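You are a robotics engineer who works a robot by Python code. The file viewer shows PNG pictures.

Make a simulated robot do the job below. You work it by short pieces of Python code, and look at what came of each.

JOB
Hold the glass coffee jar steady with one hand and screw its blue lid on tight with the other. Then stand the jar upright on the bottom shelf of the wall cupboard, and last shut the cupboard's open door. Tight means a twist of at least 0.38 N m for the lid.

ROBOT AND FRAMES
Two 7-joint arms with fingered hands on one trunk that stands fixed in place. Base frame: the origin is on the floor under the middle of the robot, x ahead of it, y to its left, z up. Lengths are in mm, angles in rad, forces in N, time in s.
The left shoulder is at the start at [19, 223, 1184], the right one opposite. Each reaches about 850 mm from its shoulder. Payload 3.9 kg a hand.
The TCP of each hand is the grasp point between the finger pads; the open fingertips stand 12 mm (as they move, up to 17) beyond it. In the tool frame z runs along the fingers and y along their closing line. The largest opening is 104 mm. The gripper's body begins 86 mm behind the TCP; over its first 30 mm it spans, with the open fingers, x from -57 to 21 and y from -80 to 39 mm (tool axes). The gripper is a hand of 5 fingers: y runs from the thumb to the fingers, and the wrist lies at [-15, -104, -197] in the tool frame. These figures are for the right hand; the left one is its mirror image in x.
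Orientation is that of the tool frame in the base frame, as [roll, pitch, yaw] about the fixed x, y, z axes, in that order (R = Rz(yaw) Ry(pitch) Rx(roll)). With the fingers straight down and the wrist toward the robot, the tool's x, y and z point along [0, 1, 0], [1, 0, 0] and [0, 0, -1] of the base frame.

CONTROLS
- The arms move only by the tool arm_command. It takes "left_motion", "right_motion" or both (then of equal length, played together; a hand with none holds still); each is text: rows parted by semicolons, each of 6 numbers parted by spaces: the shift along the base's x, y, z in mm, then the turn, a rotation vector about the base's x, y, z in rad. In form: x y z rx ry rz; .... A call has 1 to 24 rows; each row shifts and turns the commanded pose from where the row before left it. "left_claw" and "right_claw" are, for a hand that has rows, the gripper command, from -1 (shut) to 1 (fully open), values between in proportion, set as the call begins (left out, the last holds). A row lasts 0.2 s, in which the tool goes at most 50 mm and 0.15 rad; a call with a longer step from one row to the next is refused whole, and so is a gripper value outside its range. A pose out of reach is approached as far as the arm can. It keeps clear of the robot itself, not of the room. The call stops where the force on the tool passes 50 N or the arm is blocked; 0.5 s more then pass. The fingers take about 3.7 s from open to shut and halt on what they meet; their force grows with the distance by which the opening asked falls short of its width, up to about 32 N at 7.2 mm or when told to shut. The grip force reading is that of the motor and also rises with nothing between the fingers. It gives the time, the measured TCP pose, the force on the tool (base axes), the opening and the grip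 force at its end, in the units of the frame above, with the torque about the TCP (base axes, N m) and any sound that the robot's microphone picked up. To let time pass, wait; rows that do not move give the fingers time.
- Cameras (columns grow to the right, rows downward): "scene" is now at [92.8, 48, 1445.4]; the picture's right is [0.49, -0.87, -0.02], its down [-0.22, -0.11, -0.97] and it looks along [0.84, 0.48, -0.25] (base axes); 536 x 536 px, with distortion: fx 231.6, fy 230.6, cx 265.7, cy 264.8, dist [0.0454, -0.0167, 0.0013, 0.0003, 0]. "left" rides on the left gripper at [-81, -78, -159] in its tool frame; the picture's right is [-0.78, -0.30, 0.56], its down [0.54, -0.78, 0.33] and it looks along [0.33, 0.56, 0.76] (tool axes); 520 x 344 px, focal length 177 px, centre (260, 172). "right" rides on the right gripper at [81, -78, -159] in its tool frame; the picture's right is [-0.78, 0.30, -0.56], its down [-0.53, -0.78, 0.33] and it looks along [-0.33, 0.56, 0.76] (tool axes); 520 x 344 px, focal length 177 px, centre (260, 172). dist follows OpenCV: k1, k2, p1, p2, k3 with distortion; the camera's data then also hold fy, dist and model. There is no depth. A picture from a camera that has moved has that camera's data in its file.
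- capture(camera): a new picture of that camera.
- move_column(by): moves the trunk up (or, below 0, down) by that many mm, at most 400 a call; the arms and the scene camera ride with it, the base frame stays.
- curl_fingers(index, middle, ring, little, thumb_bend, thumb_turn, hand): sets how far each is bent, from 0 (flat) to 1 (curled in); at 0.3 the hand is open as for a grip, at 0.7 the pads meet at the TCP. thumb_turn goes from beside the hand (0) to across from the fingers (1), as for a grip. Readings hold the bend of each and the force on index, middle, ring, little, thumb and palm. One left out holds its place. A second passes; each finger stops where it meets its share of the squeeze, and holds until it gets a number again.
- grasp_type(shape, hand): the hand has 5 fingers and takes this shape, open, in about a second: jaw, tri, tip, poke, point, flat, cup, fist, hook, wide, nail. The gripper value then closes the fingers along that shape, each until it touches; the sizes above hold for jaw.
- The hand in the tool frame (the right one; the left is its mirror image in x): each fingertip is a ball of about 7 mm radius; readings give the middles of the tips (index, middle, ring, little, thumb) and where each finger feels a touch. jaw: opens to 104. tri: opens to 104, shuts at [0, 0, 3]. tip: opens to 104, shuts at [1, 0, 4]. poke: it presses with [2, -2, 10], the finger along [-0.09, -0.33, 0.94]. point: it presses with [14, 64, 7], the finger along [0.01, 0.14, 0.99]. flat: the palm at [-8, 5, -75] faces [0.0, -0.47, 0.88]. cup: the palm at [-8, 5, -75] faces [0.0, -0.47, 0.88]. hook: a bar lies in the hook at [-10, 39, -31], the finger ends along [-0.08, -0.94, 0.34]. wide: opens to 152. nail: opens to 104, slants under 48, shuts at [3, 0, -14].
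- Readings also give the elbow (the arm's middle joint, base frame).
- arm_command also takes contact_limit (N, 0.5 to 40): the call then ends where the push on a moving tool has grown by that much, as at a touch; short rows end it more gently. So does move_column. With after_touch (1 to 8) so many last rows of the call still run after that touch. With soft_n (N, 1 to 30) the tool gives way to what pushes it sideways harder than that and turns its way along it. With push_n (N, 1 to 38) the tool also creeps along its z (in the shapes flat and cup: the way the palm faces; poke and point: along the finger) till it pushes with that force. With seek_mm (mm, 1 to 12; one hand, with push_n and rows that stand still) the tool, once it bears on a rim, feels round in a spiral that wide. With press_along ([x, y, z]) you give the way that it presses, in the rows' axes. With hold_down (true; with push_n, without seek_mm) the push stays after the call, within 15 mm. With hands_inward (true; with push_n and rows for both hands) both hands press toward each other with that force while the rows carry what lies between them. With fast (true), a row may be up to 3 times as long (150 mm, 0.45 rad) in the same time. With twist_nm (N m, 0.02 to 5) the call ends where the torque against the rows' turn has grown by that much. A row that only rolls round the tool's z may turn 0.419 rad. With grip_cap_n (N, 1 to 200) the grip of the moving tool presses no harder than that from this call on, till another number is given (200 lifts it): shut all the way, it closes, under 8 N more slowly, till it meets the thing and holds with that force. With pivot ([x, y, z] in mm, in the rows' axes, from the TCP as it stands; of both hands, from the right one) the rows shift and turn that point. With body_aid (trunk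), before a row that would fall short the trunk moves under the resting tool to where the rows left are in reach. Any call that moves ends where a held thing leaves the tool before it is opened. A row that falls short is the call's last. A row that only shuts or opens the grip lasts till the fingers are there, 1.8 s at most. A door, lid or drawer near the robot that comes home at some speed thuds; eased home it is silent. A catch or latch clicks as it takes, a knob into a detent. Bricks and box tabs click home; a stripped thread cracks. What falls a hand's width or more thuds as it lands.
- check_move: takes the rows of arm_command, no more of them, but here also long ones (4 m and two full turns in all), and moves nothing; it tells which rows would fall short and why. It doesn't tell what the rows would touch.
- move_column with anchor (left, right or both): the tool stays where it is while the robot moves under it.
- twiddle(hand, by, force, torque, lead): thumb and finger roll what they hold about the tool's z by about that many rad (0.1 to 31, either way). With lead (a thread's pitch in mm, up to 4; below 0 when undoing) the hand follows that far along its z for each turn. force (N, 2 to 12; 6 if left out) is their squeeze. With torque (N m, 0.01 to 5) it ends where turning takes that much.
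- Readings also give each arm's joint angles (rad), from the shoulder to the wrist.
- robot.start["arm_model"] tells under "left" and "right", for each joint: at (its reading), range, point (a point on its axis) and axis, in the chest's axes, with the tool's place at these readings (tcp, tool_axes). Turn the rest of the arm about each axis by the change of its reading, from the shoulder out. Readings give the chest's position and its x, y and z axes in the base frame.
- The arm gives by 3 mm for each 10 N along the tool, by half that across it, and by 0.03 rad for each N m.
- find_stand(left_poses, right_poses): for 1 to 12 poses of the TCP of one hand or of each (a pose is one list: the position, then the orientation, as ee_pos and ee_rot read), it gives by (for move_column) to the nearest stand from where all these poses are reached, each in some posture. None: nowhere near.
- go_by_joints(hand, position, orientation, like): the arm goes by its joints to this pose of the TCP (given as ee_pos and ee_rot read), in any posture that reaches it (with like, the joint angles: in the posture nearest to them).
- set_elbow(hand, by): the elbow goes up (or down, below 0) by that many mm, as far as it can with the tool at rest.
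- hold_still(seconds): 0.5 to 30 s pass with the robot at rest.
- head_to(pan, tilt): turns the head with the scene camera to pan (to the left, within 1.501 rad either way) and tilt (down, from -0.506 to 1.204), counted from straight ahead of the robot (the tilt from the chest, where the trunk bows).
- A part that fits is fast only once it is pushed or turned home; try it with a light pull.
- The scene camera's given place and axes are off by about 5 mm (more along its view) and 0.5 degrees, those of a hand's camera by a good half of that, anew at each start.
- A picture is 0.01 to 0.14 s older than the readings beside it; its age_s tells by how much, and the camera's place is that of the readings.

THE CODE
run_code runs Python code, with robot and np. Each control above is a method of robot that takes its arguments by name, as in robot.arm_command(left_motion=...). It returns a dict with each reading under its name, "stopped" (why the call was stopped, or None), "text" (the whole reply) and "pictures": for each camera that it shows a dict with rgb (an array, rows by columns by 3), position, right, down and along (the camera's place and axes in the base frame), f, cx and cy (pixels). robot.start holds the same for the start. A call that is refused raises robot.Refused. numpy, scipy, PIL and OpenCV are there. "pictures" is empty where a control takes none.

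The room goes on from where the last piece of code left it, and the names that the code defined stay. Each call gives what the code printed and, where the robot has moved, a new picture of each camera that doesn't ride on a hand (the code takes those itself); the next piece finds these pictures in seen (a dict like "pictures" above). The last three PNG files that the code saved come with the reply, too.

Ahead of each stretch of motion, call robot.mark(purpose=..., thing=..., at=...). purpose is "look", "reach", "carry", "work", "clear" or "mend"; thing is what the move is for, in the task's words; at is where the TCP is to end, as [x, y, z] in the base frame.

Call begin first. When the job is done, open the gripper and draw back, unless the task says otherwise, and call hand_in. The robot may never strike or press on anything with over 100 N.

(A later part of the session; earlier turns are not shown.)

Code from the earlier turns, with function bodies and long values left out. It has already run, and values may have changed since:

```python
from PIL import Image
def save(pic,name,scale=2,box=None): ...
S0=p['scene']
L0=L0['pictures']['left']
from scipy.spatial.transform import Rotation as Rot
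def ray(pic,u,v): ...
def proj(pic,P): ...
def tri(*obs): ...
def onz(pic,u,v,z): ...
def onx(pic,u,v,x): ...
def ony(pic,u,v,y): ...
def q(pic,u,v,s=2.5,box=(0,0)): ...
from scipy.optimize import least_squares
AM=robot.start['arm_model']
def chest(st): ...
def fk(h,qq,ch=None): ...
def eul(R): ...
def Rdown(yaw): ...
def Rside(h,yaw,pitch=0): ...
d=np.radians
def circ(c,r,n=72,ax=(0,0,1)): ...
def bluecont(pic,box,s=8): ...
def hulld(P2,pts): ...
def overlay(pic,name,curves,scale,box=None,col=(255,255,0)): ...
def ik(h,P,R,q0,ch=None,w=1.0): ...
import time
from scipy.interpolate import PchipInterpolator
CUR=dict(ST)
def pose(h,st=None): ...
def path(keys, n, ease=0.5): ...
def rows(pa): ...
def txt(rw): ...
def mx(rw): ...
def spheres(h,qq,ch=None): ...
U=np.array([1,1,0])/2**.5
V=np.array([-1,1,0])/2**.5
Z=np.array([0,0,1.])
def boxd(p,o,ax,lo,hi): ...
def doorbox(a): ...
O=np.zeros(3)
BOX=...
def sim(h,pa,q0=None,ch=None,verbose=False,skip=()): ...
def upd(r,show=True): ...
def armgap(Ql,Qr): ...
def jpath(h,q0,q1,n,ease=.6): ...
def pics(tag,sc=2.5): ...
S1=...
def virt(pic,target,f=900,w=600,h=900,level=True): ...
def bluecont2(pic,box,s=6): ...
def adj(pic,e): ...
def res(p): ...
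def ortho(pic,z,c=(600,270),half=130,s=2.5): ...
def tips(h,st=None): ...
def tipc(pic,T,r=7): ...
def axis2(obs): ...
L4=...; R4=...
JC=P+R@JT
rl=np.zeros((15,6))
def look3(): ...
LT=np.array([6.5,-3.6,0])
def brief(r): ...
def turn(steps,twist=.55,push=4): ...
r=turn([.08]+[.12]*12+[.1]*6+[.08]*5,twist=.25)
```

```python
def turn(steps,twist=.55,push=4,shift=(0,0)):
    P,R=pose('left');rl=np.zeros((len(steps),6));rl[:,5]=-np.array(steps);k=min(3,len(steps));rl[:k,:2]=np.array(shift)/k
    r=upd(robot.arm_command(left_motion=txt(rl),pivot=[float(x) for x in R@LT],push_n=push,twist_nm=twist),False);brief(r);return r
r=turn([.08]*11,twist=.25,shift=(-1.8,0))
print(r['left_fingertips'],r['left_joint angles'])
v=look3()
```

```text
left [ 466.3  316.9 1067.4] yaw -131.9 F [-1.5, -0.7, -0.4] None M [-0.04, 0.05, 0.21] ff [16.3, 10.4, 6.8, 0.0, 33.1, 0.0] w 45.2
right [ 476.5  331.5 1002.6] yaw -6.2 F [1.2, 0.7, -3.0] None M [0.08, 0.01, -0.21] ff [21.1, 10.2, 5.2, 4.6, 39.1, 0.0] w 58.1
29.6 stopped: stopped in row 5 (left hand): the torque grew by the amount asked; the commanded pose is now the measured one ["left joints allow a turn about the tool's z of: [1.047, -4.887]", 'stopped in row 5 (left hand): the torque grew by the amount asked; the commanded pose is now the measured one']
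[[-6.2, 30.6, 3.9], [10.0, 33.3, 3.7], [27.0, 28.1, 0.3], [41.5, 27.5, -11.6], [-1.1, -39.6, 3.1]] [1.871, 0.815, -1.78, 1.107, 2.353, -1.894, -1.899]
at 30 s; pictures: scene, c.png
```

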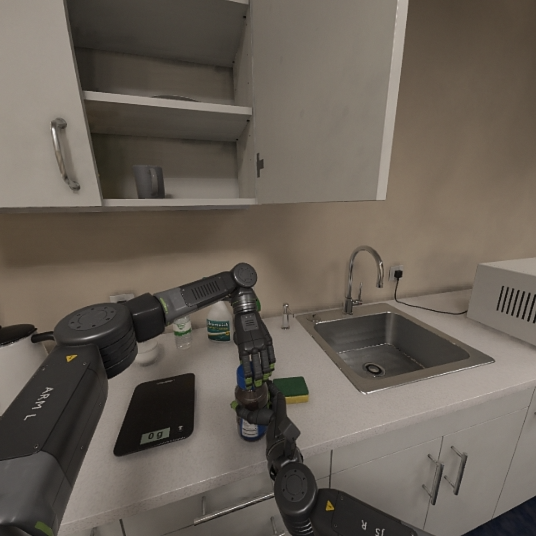

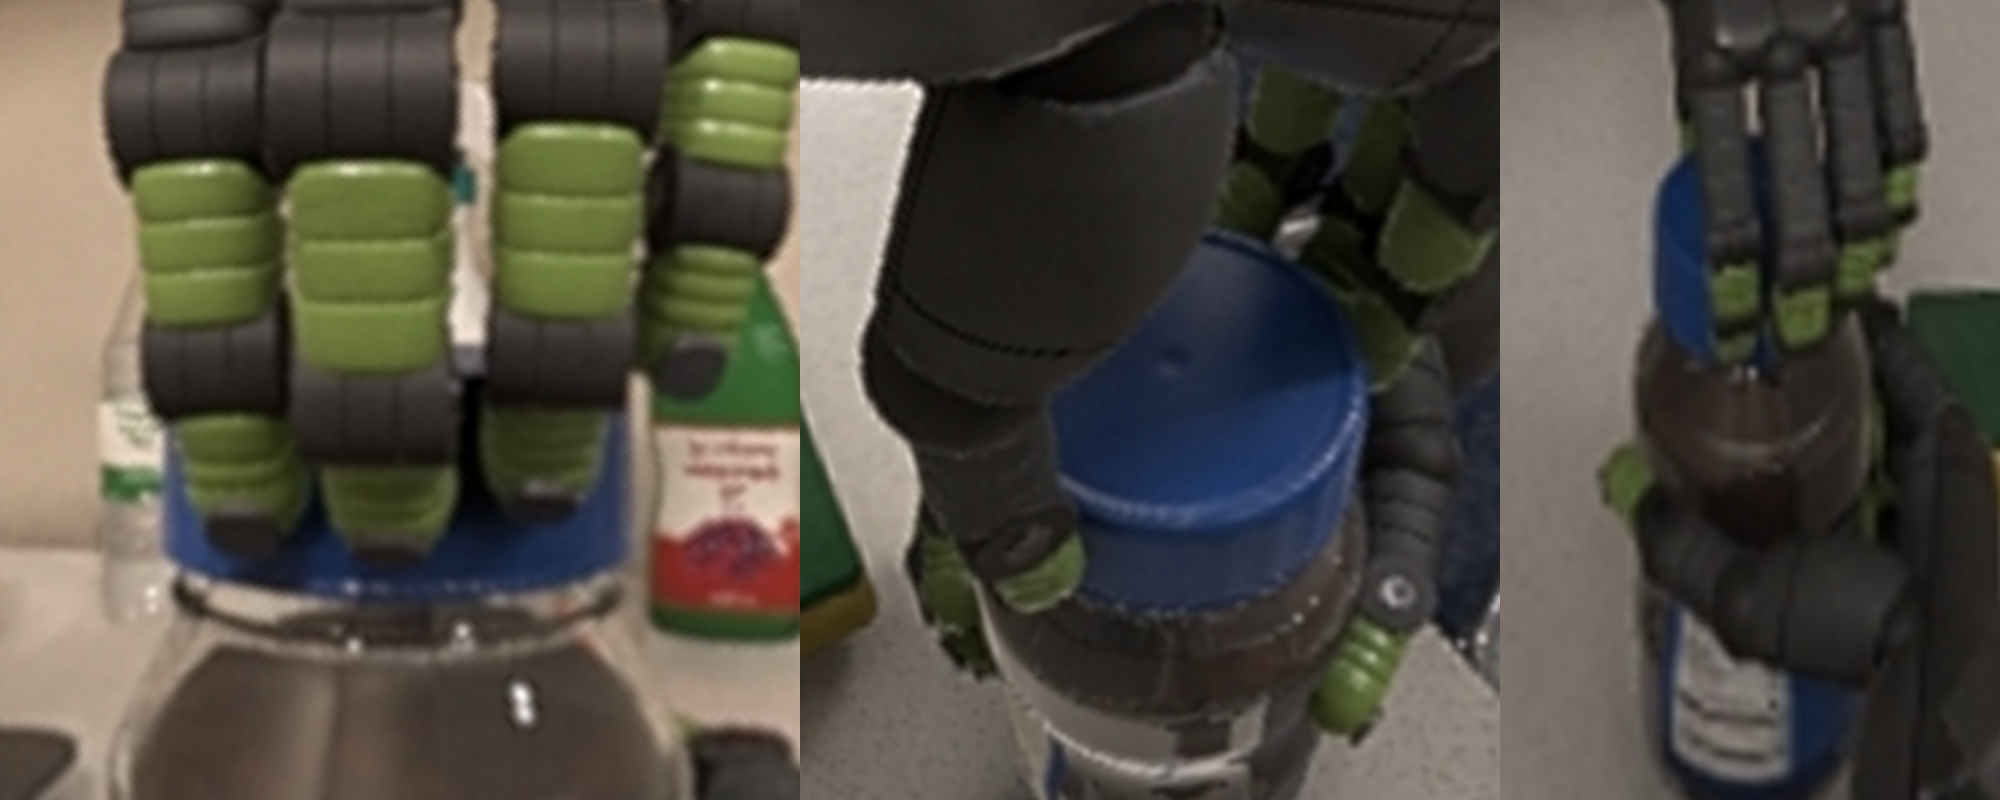

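```python
r=turn([.03]*5,twist=.38)
v=look3()
```

```text
left [ 468.2  317.4 1067.5] yaw -138.2 F [-2.2, 0.6, -0.9] None M [0.06, 0.01, 0.49] ff [14.9, 10.3, 7.5, 0.0, 34.6, 0.1] w 45.6
right [ 477.9  329.5 1003.1] yaw -7.6 F [1.2, -0.6, -2.0] None M [0.01, 0.03, -0.48] ff [21.1, 10.3, 5.1, 3.6, 39.2, 0.0] w 58.2
32.3 stopped: stopped in row 5 (left hand): the torque grew by the amount asked; the commanded pose is now the measured one ["left joints allow a turn about the tool's z of: [0.873, -5.061]", 'stopped in row 5 (left hand): the torque grew by the amount asked; the commanded pose is now the measured one']
at 32 s; pictures: scene, c.png
```

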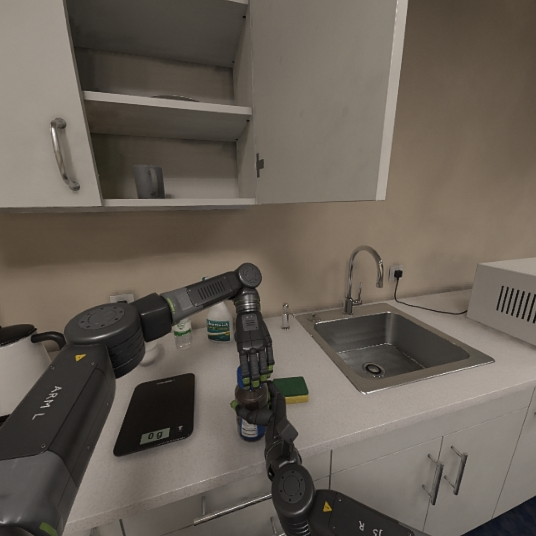

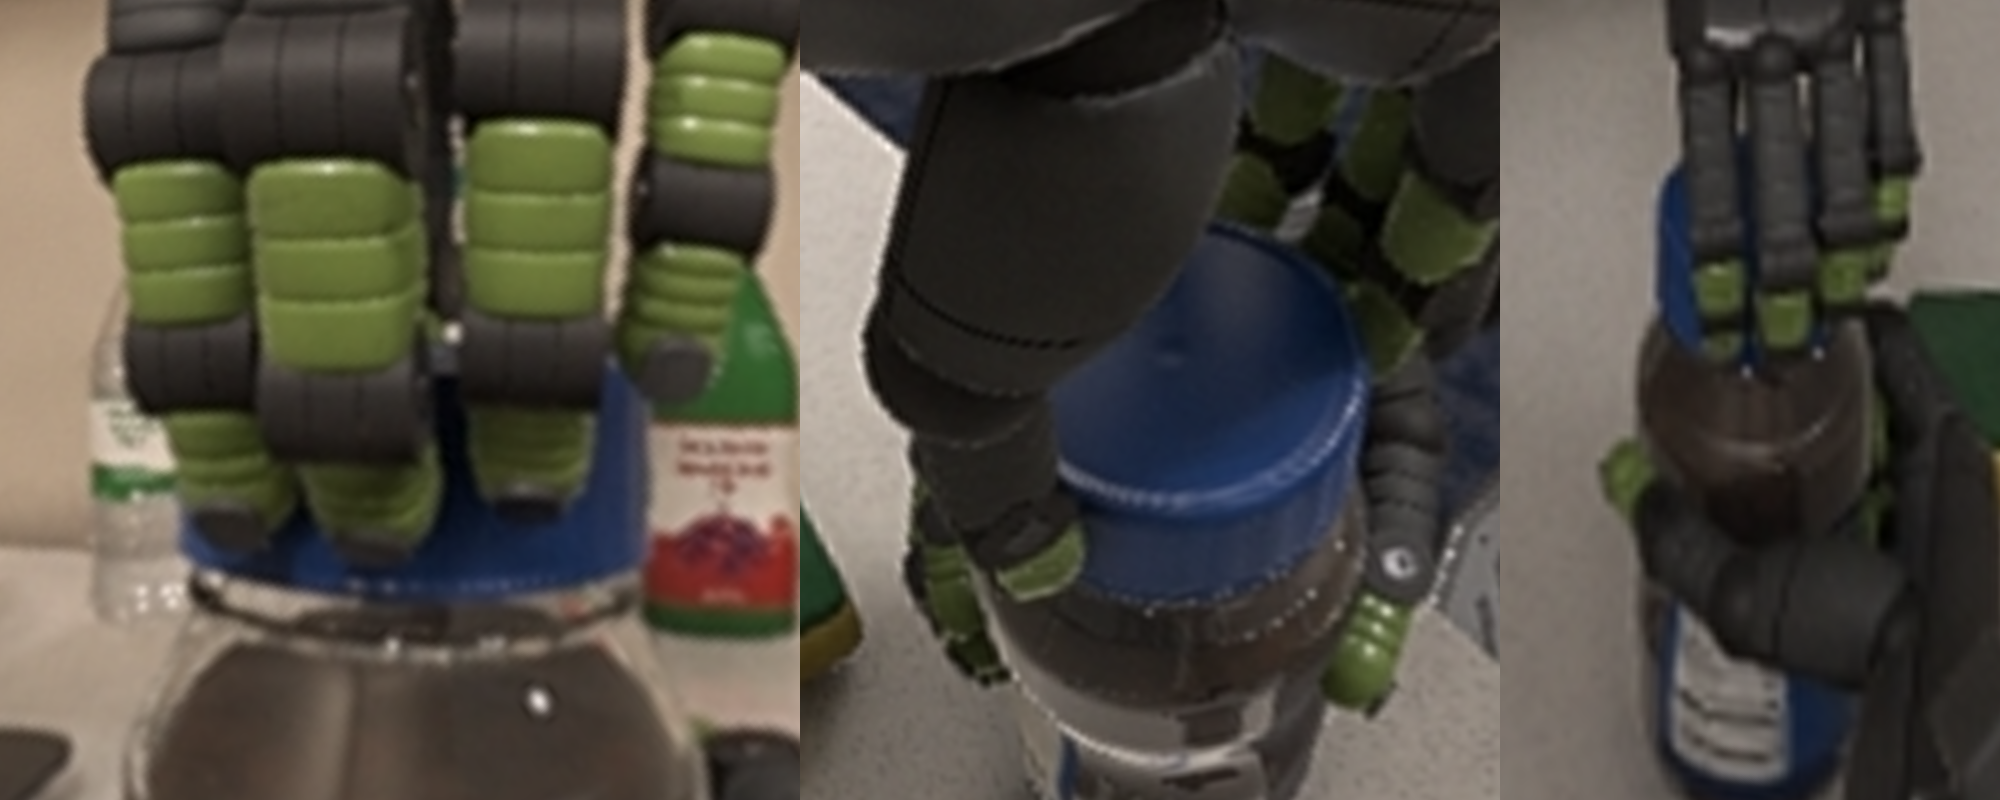

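```python
def uvz(P): return np.array([P@U,P@V,P[2]]).round(1)
def onu(pic,u,v,uu):
    o,r=ray(pic,u,v);return o+r*(uu-o@U)/(r@U)
save(S1,'a.png',6,(60,70,280,225));save(L0,'b.png',6,(0,85,150,240))
print('board top right',uvz(tri(q(S0,637,498),q(L0,294,359))[0]),'bottom',uvz(tri(q(S0,637,513),q(L0,319,368))[0]))
print('L0 board edge',uvz(onz(*q(L0,319,368),1449)),uvz(onz(*q(L0,247,515),1449)),uvz(onz(*q(L0,294,359),1467)),uvz(onz(*q(L0,213,512),1467)))
for nm,p in dict(btl=(257,501),btr=(637,498),bbl=(257,517),bbr=(637,513),stl=(207,232),sbl=(211,253),sbr=(626,289)).items():print(nm,uvz(onu(*q(S1,*p),785)))
for nm,p in dict(ldoor_b=(254,517),ldoor_t=(160,0),ldoor_bl=(0,521),h_top=(152,312),h_bot=(187,467)).items():print(nm,uvz(onu(*q(S1,*p),765)))
for uu in (850,900,950,1000,1050):print(uu,[uvz(onu(*q(S1,*p),uu)) for p in ((333,416),(403,420))])
for nm,p in dict(backr=(592,352),backl=(230,335)).items():print(nm,uvz(onu(*q(S1,*p),1095)))
```

```text
board top right [ 784.9 -190.5 1465. ] bottom [ 789.5 -191.1 1448.2]
L0 board edge [ 777.9 -193.2 1449. ] [ 773.3  -83.4 1449. ] [ 764.7 -192.3 1467. ] [ 769.   -83.2 1467. ]
btl [ 785.   192.1 1463.9]
btr [ 785.  -188.5 1465.9]
bbl [ 785.   194.7 1448.8]
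bbr [ 785. -188. 1449.]
stl [ 785.   190.7 1691.4]
sbl [ 785.   190.6 1675.3]
sbr [ 785.  -183.  1677.5]
ldoor_b [ 765.   190.5 1448.7]
ldoor_t [ 765.   189.6 1845.8]
ldoor_bl [ 765.   379.6 1447.7]
h_top [ 765.   236.2 1619.6]
h_bot [ 765.   235.1 1493.4]
850 [array([ 850. ,  128.3, 1553.5]), array([ 850. ,   59.6, 1551.9])]
900 [array([ 900. ,  139. , 1560.7]), array([ 900. ,   65.8, 1559. ])]
950 [array([ 950. ,  149.8, 1567.9]), array([ 950. ,   72. , 1566.1])]
1000 [array([1000. ,  160.5, 1575.1]), array([1000. ,   78.1, 1573.2])]
1050 [array([1050. ,  171.3, 1582.4]), array([1050. ,   84.3, 1580.3])]
backr [1095.  -194.1 1693.2]
backl [1095.   288.1 1684.9]
at 32 s; pictures: a.png, b.png
```

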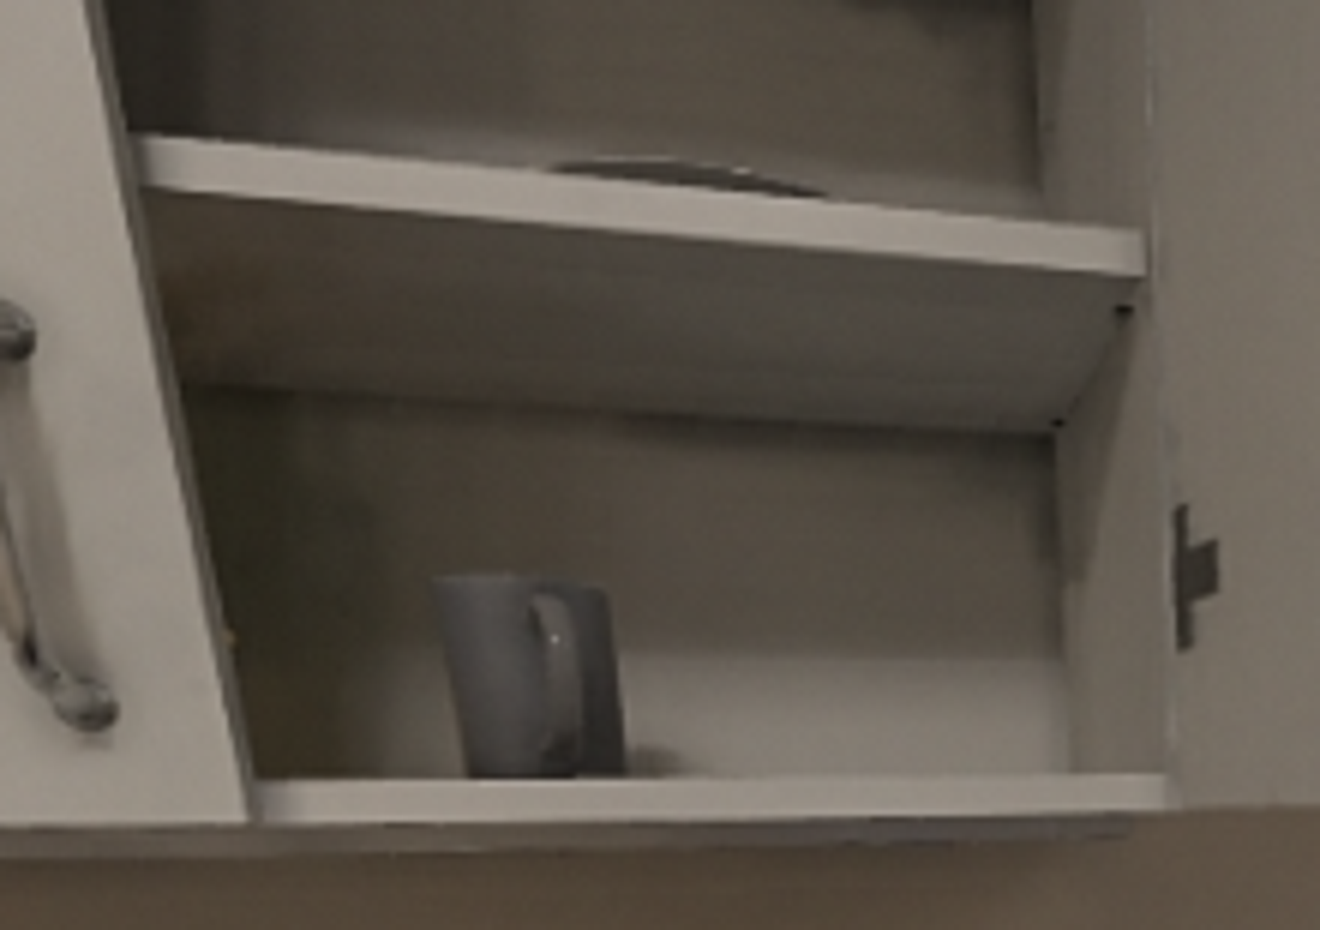

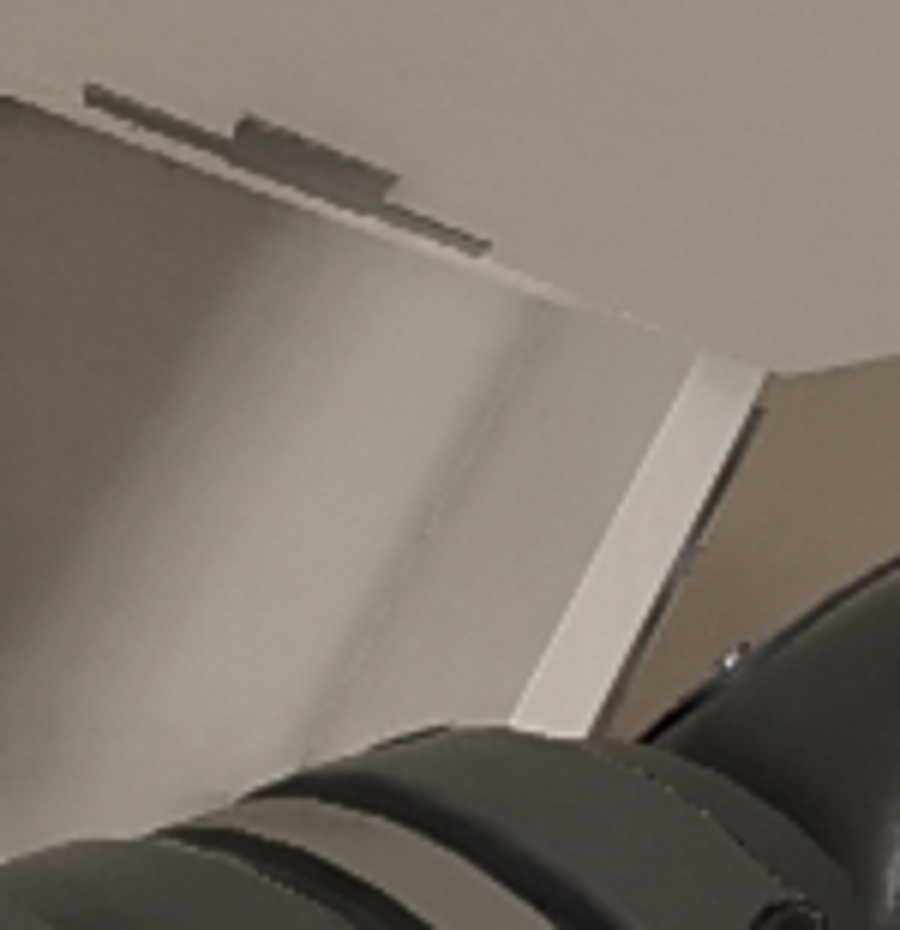

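```python
JP=np.array([478.,316.,911.])
BOX['jar']=(JP,(U,V,Z),(-38,-38,0),(38,38,166))
BOX['counter']=(O,(U,V,Z),(483,-2000,0),(1100,2000,911))
Pl0,Rl0=pose('left');ch=chest(CUR)
qa,e=ik('left',Pl0+[0,0,45],Rl0,CUR['left_joint angles'],ch);print(qa,e)
for phi in (-55,-40):
    Rs=Rside('left',d(phi));PRE=JP+[0,0,100]-85*Rs[:,2]-3*Rs[:,1]
    qb,e=ik('left',PRE,Rs,[0.9,1.4,-1.5,2.,2.,.6,.9],ch);print(qb,e)
    pl,Q=jpath('left',qa,qb,28,0.2);print(mx(rows(pl)))
    for (P,R),qq in list(zip(pl,Q))[::2]:
        pts=fk('left',qq,ch)[2];print(P.round(),R[:,2].round(2),R[:,1].round(2),'w',pts[5].round(),'e',pts[3].round())
    sim('left',pl)
```

```text
[ 2.059  0.713 -2.047  1.013  2.516 -1.967 -2.056] 0.011592207681469355
[ 0.821  1.686 -1.528  1.978  1.431  0.706  1.482] 0.010387135350601382
(np.float64(23.4), np.float64(0.156))
[ 468.  317. 1112.] [-0.01 -0.01 -1.  ] [-0.75 -0.67  0.01] w [ 558.  378. 1308.] e [ 259.  427. 1288.]
[ 476.  324. 1068.] [-0.03  0.06 -1.  ] [-0.56 -0.83 -0.03] w [ 554.  390. 1267.] e [ 255.  442. 1266.]
[ 482.  331. 1022.] [-0.08  0.12 -0.99] [-0.32 -0.94 -0.09] w [ 545.  402. 1224.] e [ 248.  457. 1244.]
[486. 337. 977.] [-0.13  0.13 -0.98] [-0.04 -0.99 -0.13] w [ 531.  414. 1182.] e [ 236.  472. 1221.]
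[489. 342. 936.] [-0.18  0.1  -0.98] [ 0.26 -0.95 -0.15] w [ 512.  426. 1142.] e [ 221.  487. 1200.]
[492. 348. 900.] [-0.21  0.03 -0.98] [ 0.54 -0.83 -0.14] w [ 489.  437. 1105.] e [ 203.  500. 1182.]
[494. 354. 872.] [-0.19 -0.08 -0.98] [ 0.77 -0.63 -0.1 ] w [ 461.  448. 1072.] e [ 181.  513. 1166.]
[497. 360. 855.] [-0.12 -0.22 -0.97] [ 0.92 -0.39 -0.03] w [ 431.  458. 1045.] e [ 157.  524. 1156.]
[499. 368. 849.] [-0.   -0.35 -0.93] [ 0.99 -0.14  0.05] w [ 399.  466. 1023.] e [ 132.  534. 1149.]
[499. 376. 856.] [ 0.15 -0.48 -0.86] [0.99 0.1  0.11] w [ 366.  473. 1007.] e [ 106.  542. 1148.]
[494. 382. 875.] [ 0.3  -0.59 -0.75] [0.94 0.3  0.15] w [334. 479. 997.] e [  82.  547. 1151.]
[485. 387. 903.] [ 0.44 -0.68 -0.59] [0.88 0.44 0.15] w [303. 483. 992.] e [  60.  551. 1158.]
[470. 388. 937.] [ 0.53 -0.74 -0.4 ] [0.84 0.54 0.12] w [275. 485. 990.] e [  40.  554. 1169.]
[450. 387. 974.] [ 0.58 -0.79 -0.2 ] [0.81 0.58 0.06] w [250. 486. 992.] e [  24.  554. 1181.]
[ 427.  384. 1011.] [ 0.57 -0.82 -0.  ] [ 0.82  0.57 -0.  ] w [228. 485. 996.] e [  10.  554. 1195.]
left ikerr 0.1 {'door': (106, 'wrist', 0), 'counter': (-77, 'tip', 16), 'sponge': (-2, 'f', 9), 'scale': (-29, 'palm', 21), 'cup': (121, 'wrist', 0), 'jar': (-49, 'palm', 6)}
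[ 0.825  1.684 -1.618  2.224  1.959  0.916  0.913] 0.002462283945060849
(np.float64(23.3), np.float64(0.149))
[ 468.  317. 1112.] [-0.01 -0.01 -1.  ] [-0.75 -0.67  0.01] w [ 558.  378. 1308.] e [ 259.  427. 1288.]
[ 476.  315. 1067.] [-0.02  0.02 -1.  ] [-0.59 -0.81 -0.01] w [ 553.  386. 1264.] e [ 255.  442. 1266.]
[ 480.  311. 1021.] [-0.05  0.04 -1.  ] [-0.38 -0.93 -0.02] w [ 543.  394. 1219.] e [ 248.  457. 1243.]
[482. 306. 977.] [-0.09  0.03 -1.  ] [-0.13 -0.99 -0.02] w [ 527.  401. 1174.] e [ 237.  472. 1221.]
[482. 300. 938.] [-0.12 -0.01 -0.99] [ 0.14 -0.99 -0.  ] w [ 506.  408. 1132.] e [ 221.  487. 1200.]
[481. 294. 905.] [-0.14 -0.09 -0.99] [ 0.41 -0.91  0.03] w [ 480.  414. 1094.] e [ 203.  500. 1181.]
[480. 290. 880.] [-0.13 -0.2  -0.97] [ 0.65 -0.76  0.07] w [ 449.  419. 1061.] e [ 181.  513. 1166.]
[478. 289. 865.] [-0.08 -0.33 -0.94] [ 0.84 -0.54  0.12] w [ 415.  423. 1033.] e [ 157.  524. 1155.]
[476. 292. 861.] [ 0.01 -0.47 -0.88] [ 0.95 -0.28  0.16] w [ 380.  425. 1012.] e [ 132.  534. 1149.]
[473. 299. 868.] [ 0.15 -0.58 -0.8 ] [ 0.98 -0.01  0.19] w [344. 427. 998.] e [ 106.  541. 1147.]
[468. 309. 885.] [ 0.3  -0.66 -0.69] [0.95 0.23 0.2 ] w [308. 427. 989.] e [  82.  547. 1150.]
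[459. 323. 910.] [ 0.46 -0.71 -0.54] [0.88 0.44 0.17] w [275. 425. 985.] e [  59.  551. 1157.]
[446. 339. 941.] [ 0.6  -0.71 -0.37] [0.79 0.59 0.13] w [244. 423. 986.] e [  40.  554. 1167.]
[430. 354. 976.] [ 0.7  -0.69 -0.18] [0.71 0.7  0.07] w [217. 419. 990.] e [  23.  554. 1180.]
[ 411.  368. 1011.] [ 0.77 -0.64 -0.  ] [ 0.64  0.77 -0.  ] w [193. 415. 996.] e [  10.  554. 1193.]
left ikerr 0.0 {'door': (106, 'wrist', 0), 'counter': (-60, 'tip', 16), 'sponge': (-9, 'f', 12), 'scale': (-4, 'palm', 24), 'cup': (121, 'wrist', 0), 'jar': (-55, 'palm', 13)}
at 32 s; pictures: none, as the robot has not moved
```

```python
PHI=-50;Rs=Rside('left',d(PHI));JTL=np.array([0,3.5,-13.]);GH=95
PG=JP+[0,0,GH]-Rs@JTL;PRE=PG-90*Rs[:,2]+[0,0,6]
def Ryr(psi,roll):
    return Rdown(d(psi))@Rot.from_rotvec([0,-d(roll),0]).as_matrix()
print(np.abs(Ryr(PHI+90,90)-Rs).max())
def kpath(keys,n,fn,ease=.4):
    k=np.array(keys,float);s=np.linspace(0,1,n+1);s=(1-ease)*s+ease*(3*s*s-2*s**3)
    X=PchipInterpolator((k[:,0]-k[0,0])/(k[-1,0]-k[0,0]),k[:,1:])(s);return [(x[:3],fn(*x[3:])) for x in X]
p1=[(Pl0,Rl0)]*3+path([(0,Pl0,Rl0),(.45,Pl0+[0,0,30],Ryr(-130,0)),(1,[466,322,1122],Ryr(-100,3))],8,.3)
p2=kpath([(0,466,322,1122,-100,3),(.45,448,352,1135,-25,32),(.75,422,388,1100,18,66),(1,*PRE,PHI+90,90)],24,Ryr,.15)
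print(mx(rows(p1)),mx(rows(p2)))
Q1=sim('left',p1);Q2=sim('left',p2,Q1[-1],verbose=True)
SH=865*U-50*V+[0,0,1465+GH+20]
def jarpose(x,y,z,phi):
    R=Rside('left',d(phi));return (np.array([x,y,z])-R@JTL,R)
ex=[(PG,Rs),jarpose(478,318,1100,-45),jarpose(470,340,1250,-30),jarpose(475,380,1400,-15),jarpose(490,420,1500,0),jarpose(SH[0],SH[1],SH[2]-90,15)]
print(robot.check_move(left_motion=txt(rows([p1[0],p1[7]]+p2[::2]+ex)))['text'])
```

```text
2.220446049250313e-16
(np.float64(8.7), np.float64(0.14)) (np.float64(17.1), np.float64(0.151))
left ikerr 0.0 {'door': (124, 'wrist', 7), 'counter': (146, 'th', 0), 'sponge': (140, 'th', 0), 'scale': (183, 'th', 0), 'cup': (117, 'wrist', 11), 'jar': (8, 'th', 0)}
0 [ 466.  322. 1122.] 0.0 [ 2.    0.94 -1.78  1.21  2.4  -1.71 -1.36] ('jar', (36, 'tip'))
1 [ 465.  323. 1125.] 0.0 [ 2.01  0.96 -1.79  1.23  2.4  -1.66 -1.25] ('jar', (39, 'tip'))
2 [ 465.  325. 1127.] 0.0 [ 2.03  0.99 -1.8   1.26  2.39 -1.62 -1.14] ('jar', (40, 'tip'))
3 [ 464.  327. 1130.] 0.0 [ 2.05  1.01 -1.82  1.28  2.39 -1.58 -1.03] ('jar', (41, 'tip'))
4 [ 462.  329. 1131.] 0.0 [ 2.07  1.04 -1.83  1.3   2.38 -1.54 -0.91] ('jar', (42, 'tip'))
5 [ 461.  332. 1133.] 0.0 [ 2.08  1.07 -1.84  1.33  2.38 -1.5  -0.79] ('jar', (42, 'tip'))
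6 [ 459.  335. 1134.] 0.0 [ 2.1   1.1  -1.86  1.35  2.37 -1.46 -0.67] ('jar', (41, 'tip'))
7 [ 457.  338. 1134.] 0.0 [ 2.11  1.14 -1.87  1.38  2.37 -1.42 -0.56] ('jar', (40, 'tip'))
8 [ 455.  341. 1135.] 0.0 [ 2.13  1.18 -1.89  1.41  2.36 -1.38 -0.44] ('jar', (39, 'tip'))
9 [ 453.  345. 1135.] 0.0 [ 2.14  1.22 -1.9   1.44  2.35 -1.33 -0.32] ('jar', (38, 'tip'))
10 [ 450.  349. 1135.] 0.0 [ 2.16  1.27 -1.91  1.49  2.34 -1.28 -0.2 ] ('jar', (37, 'tip'))
11 [ 448.  352. 1135.] 0.0 [ 2.17  1.33 -1.92  1.53  2.32 -1.23 -0.08] ('jar', (36, 'tip'))
12 [ 444.  358. 1134.] 0.0 [ 2.18  1.4  -1.92  1.58  2.3  -1.17  0.03] ('jar', (35, 'tip'))
13 [ 439.  364. 1130.] 0.0 [ 2.18  1.48 -1.93  1.64  2.29 -1.1   0.14] ('jar', (32, 'tip'))
14 [ 434.  372. 1126.] 0.0 [ 2.17  1.57 -1.93  1.7   2.27 -1.02  0.24] ('jar', (29, 'tip'))
15 [ 429.  378. 1119.] 0.0 [ 2.16  1.66 -1.94  1.77  2.26 -0.93  0.32] ('jar', (29, 'tip'))
16 [ 425.  384. 1113.] 0.0 [ 2.15  1.74 -1.96  1.83  2.26 -0.82  0.39] ('jar', (32, 'tip'))
17 [ 423.  387. 1105.] 0.0 [ 2.13  1.81 -1.99  1.89  2.26 -0.7   0.43] ('jar', (34, 'tip'))
18 [ 422.  388. 1097.] 0.0 [ 2.12  1.86 -2.03  1.95  2.26 -0.58  0.46] ('jar', (33, 'tip'))
19 [ 422.  387. 1087.] 0.0 [ 2.12  1.91 -2.1   2.    2.28 -0.45  0.46] ('jar', (32, 'tip'))
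20 [ 422.  386. 1075.] 0.0 [ 2.15  1.95 -2.2   2.04  2.3  -0.33  0.43] ('jar', (32, 'tip'))
21 [ 423.  384. 1060.] 0.0 [ 2.24  2.   -2.34  2.07  2.32 -0.23  0.38] ('jar', (34, 'tip'))
22 [ 423.  381. 1045.] 0.0 [ 2.35  2.08 -2.49  2.08  2.32 -0.15  0.34] ('jar', (34, 'tip'))
23 [ 424.  377. 1028.] 11.9 [ 2.32  2.1  -2.53  2.11  2.82 -0.07 -0.17] ('jar', (37, 'tip'))
24 [ 426.  373. 1012.] 32.8 [ 2.31  2.15 -2.53  2.14  2.82 -0.05 -0.18] ('scale', (44, 'kn'))
left ikerr 32.8 {'door': (140, 'wrist', 0), 'counter': (61, 'wrist', 24), 'sponge': (163, 'tip', 22), 'scale': (44, 'kn', 24), 'cup': (116, 'wrist', 2), 'jar': (29, 'tip', 14)}
left hand would fall short: row 14, 15, 16, 17, 18 (row 14: joint 2, 3 at its end (1 is at the shoulder); short by 13.0 mm and 0.052 rad; another posture of the arm reaches the last pose; with body_aid the robot looks for a place from which the rows are in reach)
left fingertips at the last pose, as now bent (base frame): [[656.0, 607.0, 1496.0], [655.0, 610.0, 1480.0], [652.0, 604.0, 1463.0], [641.0, 600.0, 1449.0], [672.0, 540.0, 1490.0]]
at 32 s; pictures: scene
```

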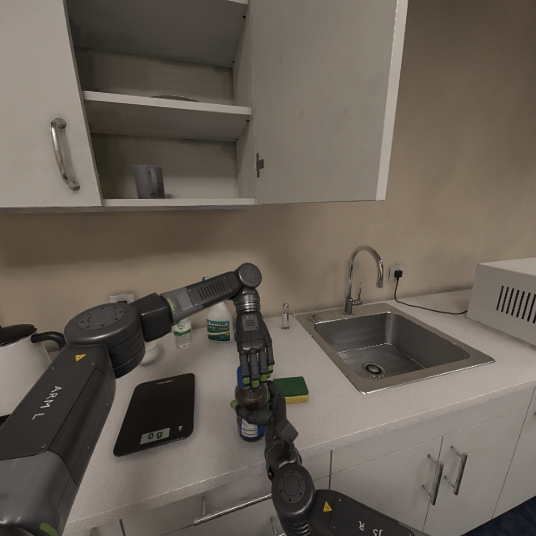

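```python
from scipy.interpolate import CubicSpline
def jopt(h,qa,qb,goal,guide,N=8,ch=None,boxes=('jar','counter','scale','sponge','door','cup'),marg=30,wg=.004,wend=.5,wo=0,guideR=None):
    ch=ch or chest(CUR);rg=np.array(AM[h]['range']);s=np.linspace(0,1,N+1)
    X0=np.array([qa+x*(qb-qa) for x in s[1:]]);lo=np.tile(rg[:,0]+.03,N);hi=np.tile(rg[:,1]-.03,N)
    cache={}
    def knot(i,qq):
        key=(i,qq.tobytes())
        if key not in cache:
            P,R,_=fk(h,qq,ch);sp=spheres(h,qq,ch)
            o=[max(0,marg-min(boxd(p,*BOX[b])-r for b in boxes))*.03 for _,p,r in sp]
            o=np.r_[o,wg*(P-guide(s[i+1]))]
            if wo:o=np.r_[o,wo*guideR(s[i+1],R)]
            if i==N-1:o=np.r_[o,(P-goal[0])*.3,60*Rot.from_matrix(R@goal[1].T).as_rotvec(),wend*(qq-qb)]
            cache[key]=o
        return cache[key]
    def f(x):
        Q=np.vstack([qa,x.reshape(N,7)])
        return np.concatenate([np.diff(Q,axis=0).ravel(),2*np.diff(Q,2,axis=0).ravel()]+[knot(i,Q[i+1]) for i in range(N)])
    r=least_squares(f,np.clip(X0.ravel(),lo+1e-3,hi-1e-3),bounds=(lo,hi),max_nfev=40)
    return CubicSpline(s,np.vstack([qa,r.x.reshape(N,7)]))
def sample(h,sp,n,ease=.2,ch=None,a=0,b=1):
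    ch=ch or chest(CUR);ss=np.linspace(0,1,200);F=[fk(h,sp(x),ch)[:2] for x in ss];rw=rows(F)
    L=np.r_[0,np.cumsum(np.hypot(np.linalg.norm(rw[:,:3],axis=1)/50,np.linalg.norm(rw[:,3:],axis=1)/.15))];L/=L[-1]
    s=np.linspace(0,1,n+1);s=a+(b-a)*((1-ease)*s+ease*(3*s*s-2*s**3));Q=[sp(np.interp(x,L,ss)) for x in s]
    return [(P,Rot.from_matrix(R).as_matrix()) for P,R in (fk(h,x,ch)[:2] for x in Q)],Q
t0=time.time()
qa=Q1[-1];qb,e=ik('left',PRE,Rs,[1.,1.6,-1.7,2.,1.7,.7,1.2],ch);print(qb,e)
guide=PchipInterpolator([0,.4,.72,1],np.array([[466,322,1122],[448,352,1135],[422,388,1100],PRE]))
sp=jopt('left',qa,qb,(PRE,Rs),guide)
p2,Q=sample('left',sp,24,.1);print(time.time()-t0,mx(rows(p2)))
for (P,R),qq in list(zip(p2,Q))[::2]:print(P.round(),R[:,2].round(2),R[:,1].round(2),qq.round(2))
Q2=sim('left',p2,Q1[-1]);print(Q2[-1])
print(robot.check_move(left_motion=txt(rows([p1[0],p1[7]]+p2[::2]+ex)))['text'])
```

```text
[ 0.995  1.684 -1.705  2.074  1.657  0.718  1.232] 0.0006668821407031952
1.447021722793579 (np.float64(16.0), np.float64(0.13))
[ 466.  322. 1122.] [-0.05  0.01 -1.  ] [-0.17 -0.98  0.  ] [ 2.    0.94 -1.78  1.21  2.4  -1.71 -1.36]
[ 466.  327. 1122.] [-0.03 -0.04 -1.  ] [ 0.05 -1.    0.04] [ 1.99  1.05 -1.74  1.32  2.37 -1.56 -1.17]
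[ 465.  332. 1123.] [ 0.   -0.11 -0.99] [ 0.27 -0.96  0.11] [ 1.99  1.16 -1.71  1.43  2.34 -1.41 -0.98]
[ 464.  337. 1126.] [ 0.04 -0.2  -0.98] [ 0.48 -0.85  0.19] [ 1.97  1.27 -1.68  1.54  2.3  -1.25 -0.79]
[ 463.  342. 1128.] [ 0.1  -0.3  -0.95] [ 0.66 -0.7   0.28] [ 1.95  1.38 -1.66  1.65  2.26 -1.08 -0.59]
[ 462.  349. 1127.] [ 0.16 -0.4  -0.9 ] [ 0.79 -0.49  0.36] [ 1.92  1.49 -1.65  1.76  2.21 -0.9  -0.38]
[ 462.  358. 1124.] [ 0.25 -0.49 -0.83] [ 0.87 -0.26  0.41] [ 1.87  1.59 -1.65  1.85  2.15 -0.71 -0.17]
[ 463.  368. 1116.] [ 0.35 -0.57 -0.74] [ 0.9  -0.01  0.43] [ 1.81  1.67 -1.66  1.94  2.09 -0.51  0.04]
[ 463.  378. 1104.] [ 0.45 -0.64 -0.63] [0.89 0.22 0.41] [ 1.72  1.74 -1.7   2.01  2.01 -0.29  0.27]
[ 462.  386. 1087.] [ 0.54 -0.68 -0.49] [0.84 0.42 0.35] [ 1.62  1.78 -1.75  2.05  1.92 -0.05  0.52]
[ 456.  390. 1063.] [ 0.61 -0.72 -0.33] [0.79 0.56 0.25] [ 1.5   1.78 -1.81  2.08  1.82  0.21  0.77]
[ 444.  385. 1035.] [ 0.65 -0.74 -0.17] [0.76 0.63 0.13] [ 1.38  1.75 -1.88  2.08  1.73  0.46  1.01]
[ 426.  373. 1012.] [ 0.64 -0.77 -0.  ] [ 0.77  0.64 -0.  ] [ 1.27  1.69 -1.95  2.08  1.64  0.68  1.23]
left ikerr 0.0 {'door': (140, 'wrist', 0), 'counter': (28, 'wrist', 24), 'sponge': (146, 'tip', 24), 'scale': (22, 'kn', 24), 'cup': (117, 'wrist', 0), 'jar': (29, 'th', 20)}
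[ 1.535  1.713 -2.19   2.075  1.625  0.638  1.222]
left hand would fall short: row 17, 18, 19, 20 (row 17: joint 5 at its end (1 is at the shoulder); short by 98.0 mm and 0.175 rad; another posture of the arm reaches the last pose; with body_aid the robot looks for a place from which the rows are in reach)
left fingertips at the last pose, as now bent (base frame): [[656.0, 606.0, 1496.0], [655.0, 610.0, 1480.0], [652.0, 604.0, 1463.0], [641.0, 600.0, 1449.0], [672.0, 540.0, 1490.0]]
at 32 s; pictures: scene
```

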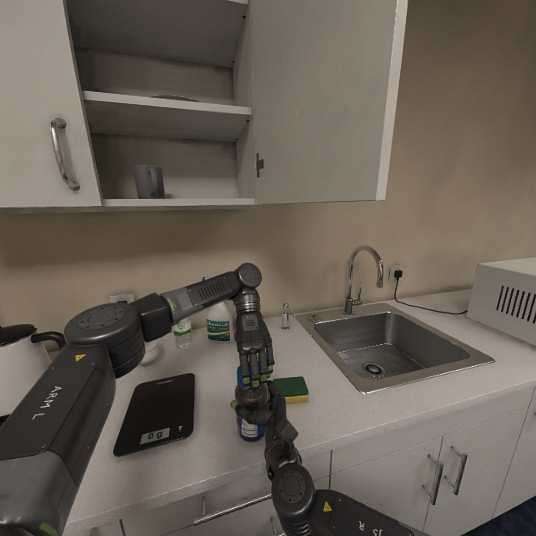

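```python
print('scale top',tri(q(S0,451,1072),q(L4,727,404)),tri(q(L4,727,404),q(R4,586,775)))
PHI=-60;Rs=Rside('left',d(PHI));GH=96
PG=JP+[0,0,GH]-Rs@JTL;PRE=PG-88*Rs[:,2]+[0,0,12]
qb,e=ik('left',PRE,Rs,[1.2,1.6,-1.8,2.,1.4,.6,1.4],ch);print(qb,e)
guide=PchipInterpolator([0,.4,.72,1],np.array([[466,322,1122],[452,352,1135],[434,392,1100],PRE]))
sp=jopt('left',qa,qb,(PRE,Rs),guide)
p2,Q=sample('left',sp,24,.15);print(mx(rows(p2)))
Q2=sim('left',p2,Q1[-1]);print(Q2[-1])
qg,e=ik('left',PG,Rs,Q2[-1],ch);print(qg)
G=jarpose(500,430,1490,0)
qc,e=ik('left',*G,[1.9,1.3,-1.2,1.7,.3,-1.3,2.1],ch);print(qc,e)
g2=PchipInterpolator([0,.3,.7,1],np.array([PG,PG+[0,5,150],[480,370,1360],G[0]]))
sp2=jopt('left',qg,qc,G,g2,boxes=('door','cup'),wo=8,guideR=lambda s,R:R[:2,0],wend=.1)
p3,Q=sample('left',sp2,12,.0)
for (P,R),qq in list(zip(p3,Q)):print(P.round(),R[:,0].round(2),round(np.degrees(np.arctan2(R[1,2],R[0,2]))),qq.round(2))
print(robot.check_move(left_motion=txt(rows([p1[0]]+p2[::3]+p3+ex[-1:])))['text'])
```

```text
scale top (array([381.891, 457.921, 929.257]), [1.2, 1.2]) (array([382.643, 458.17 , 931.827]), [0.0, 0.0])
[ 1.172  1.664 -1.788  1.914  1.211  0.625  1.694] 0.005197680376435035
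(np.float64(15.9), np.float64(0.136))
left ikerr 0.0 {'door': (140, 'wrist', 0), 'counter': (35, 'wrist', 24), 'sponge': (135, 'tip', 24), 'scale': (30, 'kn', 24), 'cup': (117, 'wrist', 0), 'jar': (29, 'th', 19)}
[ 1.601  1.684 -2.177  1.914  1.151  0.577  1.727]
[ 1.544  1.44  -2.172  1.962  1.644  0.632  1.266]
[ 2.008  1.028 -1.069  1.794  0.442 -1.643  2.398] 0.0027866289949996267
[ 481.  303. 1007.] [ 0. -0. -1.] -60 [ 1.54  1.44 -2.17  1.96  1.64  0.63  1.27]
[ 488.  300. 1061.] [ 0. -0. -1.] -64 [ 1.67  1.51 -2.11  1.99  1.53  0.43  1.43]
[ 492.  302. 1118.] [-0. -0. -1.] -65 [ 1.81  1.56 -2.04  2.03  1.42  0.24  1.6 ]
[ 494.  308. 1175.] [-0.  0. -1.] -64 [ 1.94  1.6  -1.97  2.05  1.32  0.05  1.78]
[ 496.  319. 1229.] [-0.  0. -1.] -61 [ 2.06  1.61 -1.91  2.06  1.24 -0.13  1.94]
[ 499.  333. 1278.] [-0.  0. -1.] -56 [ 2.17  1.6  -1.85  2.06  1.16 -0.3   2.08]
[ 502.  348. 1322.] [-0.  0. -1.] -50 [ 2.27  1.56 -1.81  2.04  1.08 -0.48  2.21]
[ 506.  365. 1360.] [-0.  0. -1.] -43 [ 2.35  1.51 -1.78  2.02  1.01 -0.65  2.31]
[ 510.  380. 1395.] [-0.  0. -1.] -35 [ 2.41  1.44 -1.75  1.98  0.93 -0.82  2.4 ]
[ 514.  395. 1425.] [-0.  0. -1.] -27 [ 2.46  1.35 -1.74  1.94  0.86 -0.99  2.48]
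[ 516.  408. 1451.] [-0.  0. -1.] -19 [ 2.5   1.26 -1.75  1.9   0.79 -1.15  2.54]
[ 516.  419. 1473.] [-0.  0. -1.] -9 [ 2.53  1.17 -1.76  1.85  0.72 -1.32  2.59]
[ 513.  427. 1490.] [ 0.  0. -1.] 0 [ 2.54  1.07 -1.77  1.79  0.65 -1.49  2.64]
left hand would fall short: row 9, 10, 11, 12, 13, 14 (row 9: joint 3, 5 at its end (1 is at the shoulder); short by 44.0 mm and 0.297 rad; another posture of the arm reaches the last pose; with body_aid the robot looks for a place from which the rows are in reach)
left fingertips at the last pose, as now bent (base frame): [[656.0, 607.0, 1496.0], [655.0, 610.0, 1480.0], [652.0, 604.0, 1463.0], [641.0, 600.0, 1449.0], [672.0, 540.0, 1490.0]]
at 32 s; pictures: scene
```

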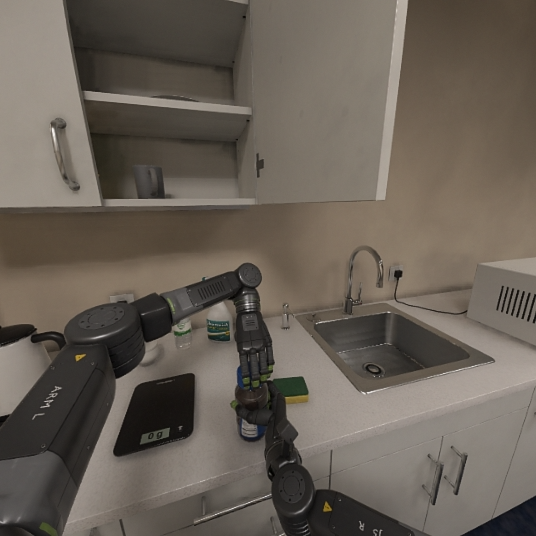

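```python
rl=rows(p1);rr=np.zeros_like(rl);rr[4,2]=-.7
robot.mark(purpose='clear',thing='blue lid',at=[466,322,1122])
r=upd(robot.arm_command(left_motion=txt(rl),right_motion=txt(rr),left_claw=1),False);brief(r)
print(r['left_joint angles'],r['right_joint angles'])
v=look3()
ch=chest(CUR);qa,e=ik('left',*pose('left'),CUR['left_joint angles'],ch)
sp=jopt('left',qa,qb,(PRE,Rs),guide)
p2,Q=sample('left',sp,24,.15);p2[0]=pose('left');print(mx(rows(p2)))
Q2=sim('left',p2);print(Q2[-1])
print(robot.check_move(left_motion=txt(rows(p2)))['text'])
print(robot.check_move(left_motion=txt(rows(p2[:12:4]+p2[12:22]+p2[-1:]+p3[:6]+p3[6::3]+ex[-1:])))['text'])
```

```text
left [ 465.3  322.1 1122.7] yaw -101.1 F [-0.7, -0.3, 1.1] None M [-0.03, -0.07, 0.0] ff [0.1, 0.0, 0.0, 0.1, 0.1, 0.0] w 94.7
right [ 477.9  329.5 1002.8] yaw -6.8 F [-0.7, 0.1, -4.1] None M [0.11, 0.01, 0.03] ff [21.5, 10.4, 5.2, 0.9, 37.7, 0.1] w 57.8
37.3 stopped: None ["left joints allow a turn about the tool's z of: [0.698, -4.189]", "right joints allow a turn about the tool's z of: [1.222, -1.222]"]
[1.995, 0.93, -1.77, 1.201, 2.398, -1.723, -1.37] [1.189, -0.159, -1.705, 1.292, -0.56, -0.717, -2.913]
(np.float64(16.0), np.float64(0.137))
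left ikerr 0.0 {'door': (138, 'wrist', 0), 'counter': (35, 'wrist', 24), 'sponge': (135, 'tip', 24), 'scale': (30, 'kn', 24), 'cup': (116, 'wrist', 0), 'jar': (29, 'th', 19)}
[ 1.6    1.682 -2.171  1.913  1.152  0.573  1.73 ]
left hand would fall short: row 22, 23, 24 (row 22: joint 3, 5 at its end (1 is at the shoulder); short by 12.0 mm and 0.087 rad; another posture of the arm reaches the last pose; with body_aid the robot looks for a place from which the rows are in reach)
left fingertips at the last pose, as now bent (base frame): [[489.0, 407.0, 1025.0], [491.0, 405.0, 1008.0], [489.0, 409.0, 991.0], [477.0, 424.0, 976.0], [386.0, 349.0, 1019.0]]
left hand would fall short: row 13, 14, 15, 16, 17, 18 (row 13: joint 3, 5 at its end (1 is at the shoulder); short by 40.0 mm and 0.262 rad; another posture of the arm reaches the last pose; with body_aid the robot looks for a place from which the rows are in reach)
left fingertips at the last pose, as now bent (base frame): [[648.0, 633.0, 1496.0], [649.0, 635.0, 1479.0], [646.0, 634.0, 1462.0], [628.0, 627.0, 1447.0], [677.0, 519.0, 1490.0]]
at 40 s; pictures: scene, c.png
```

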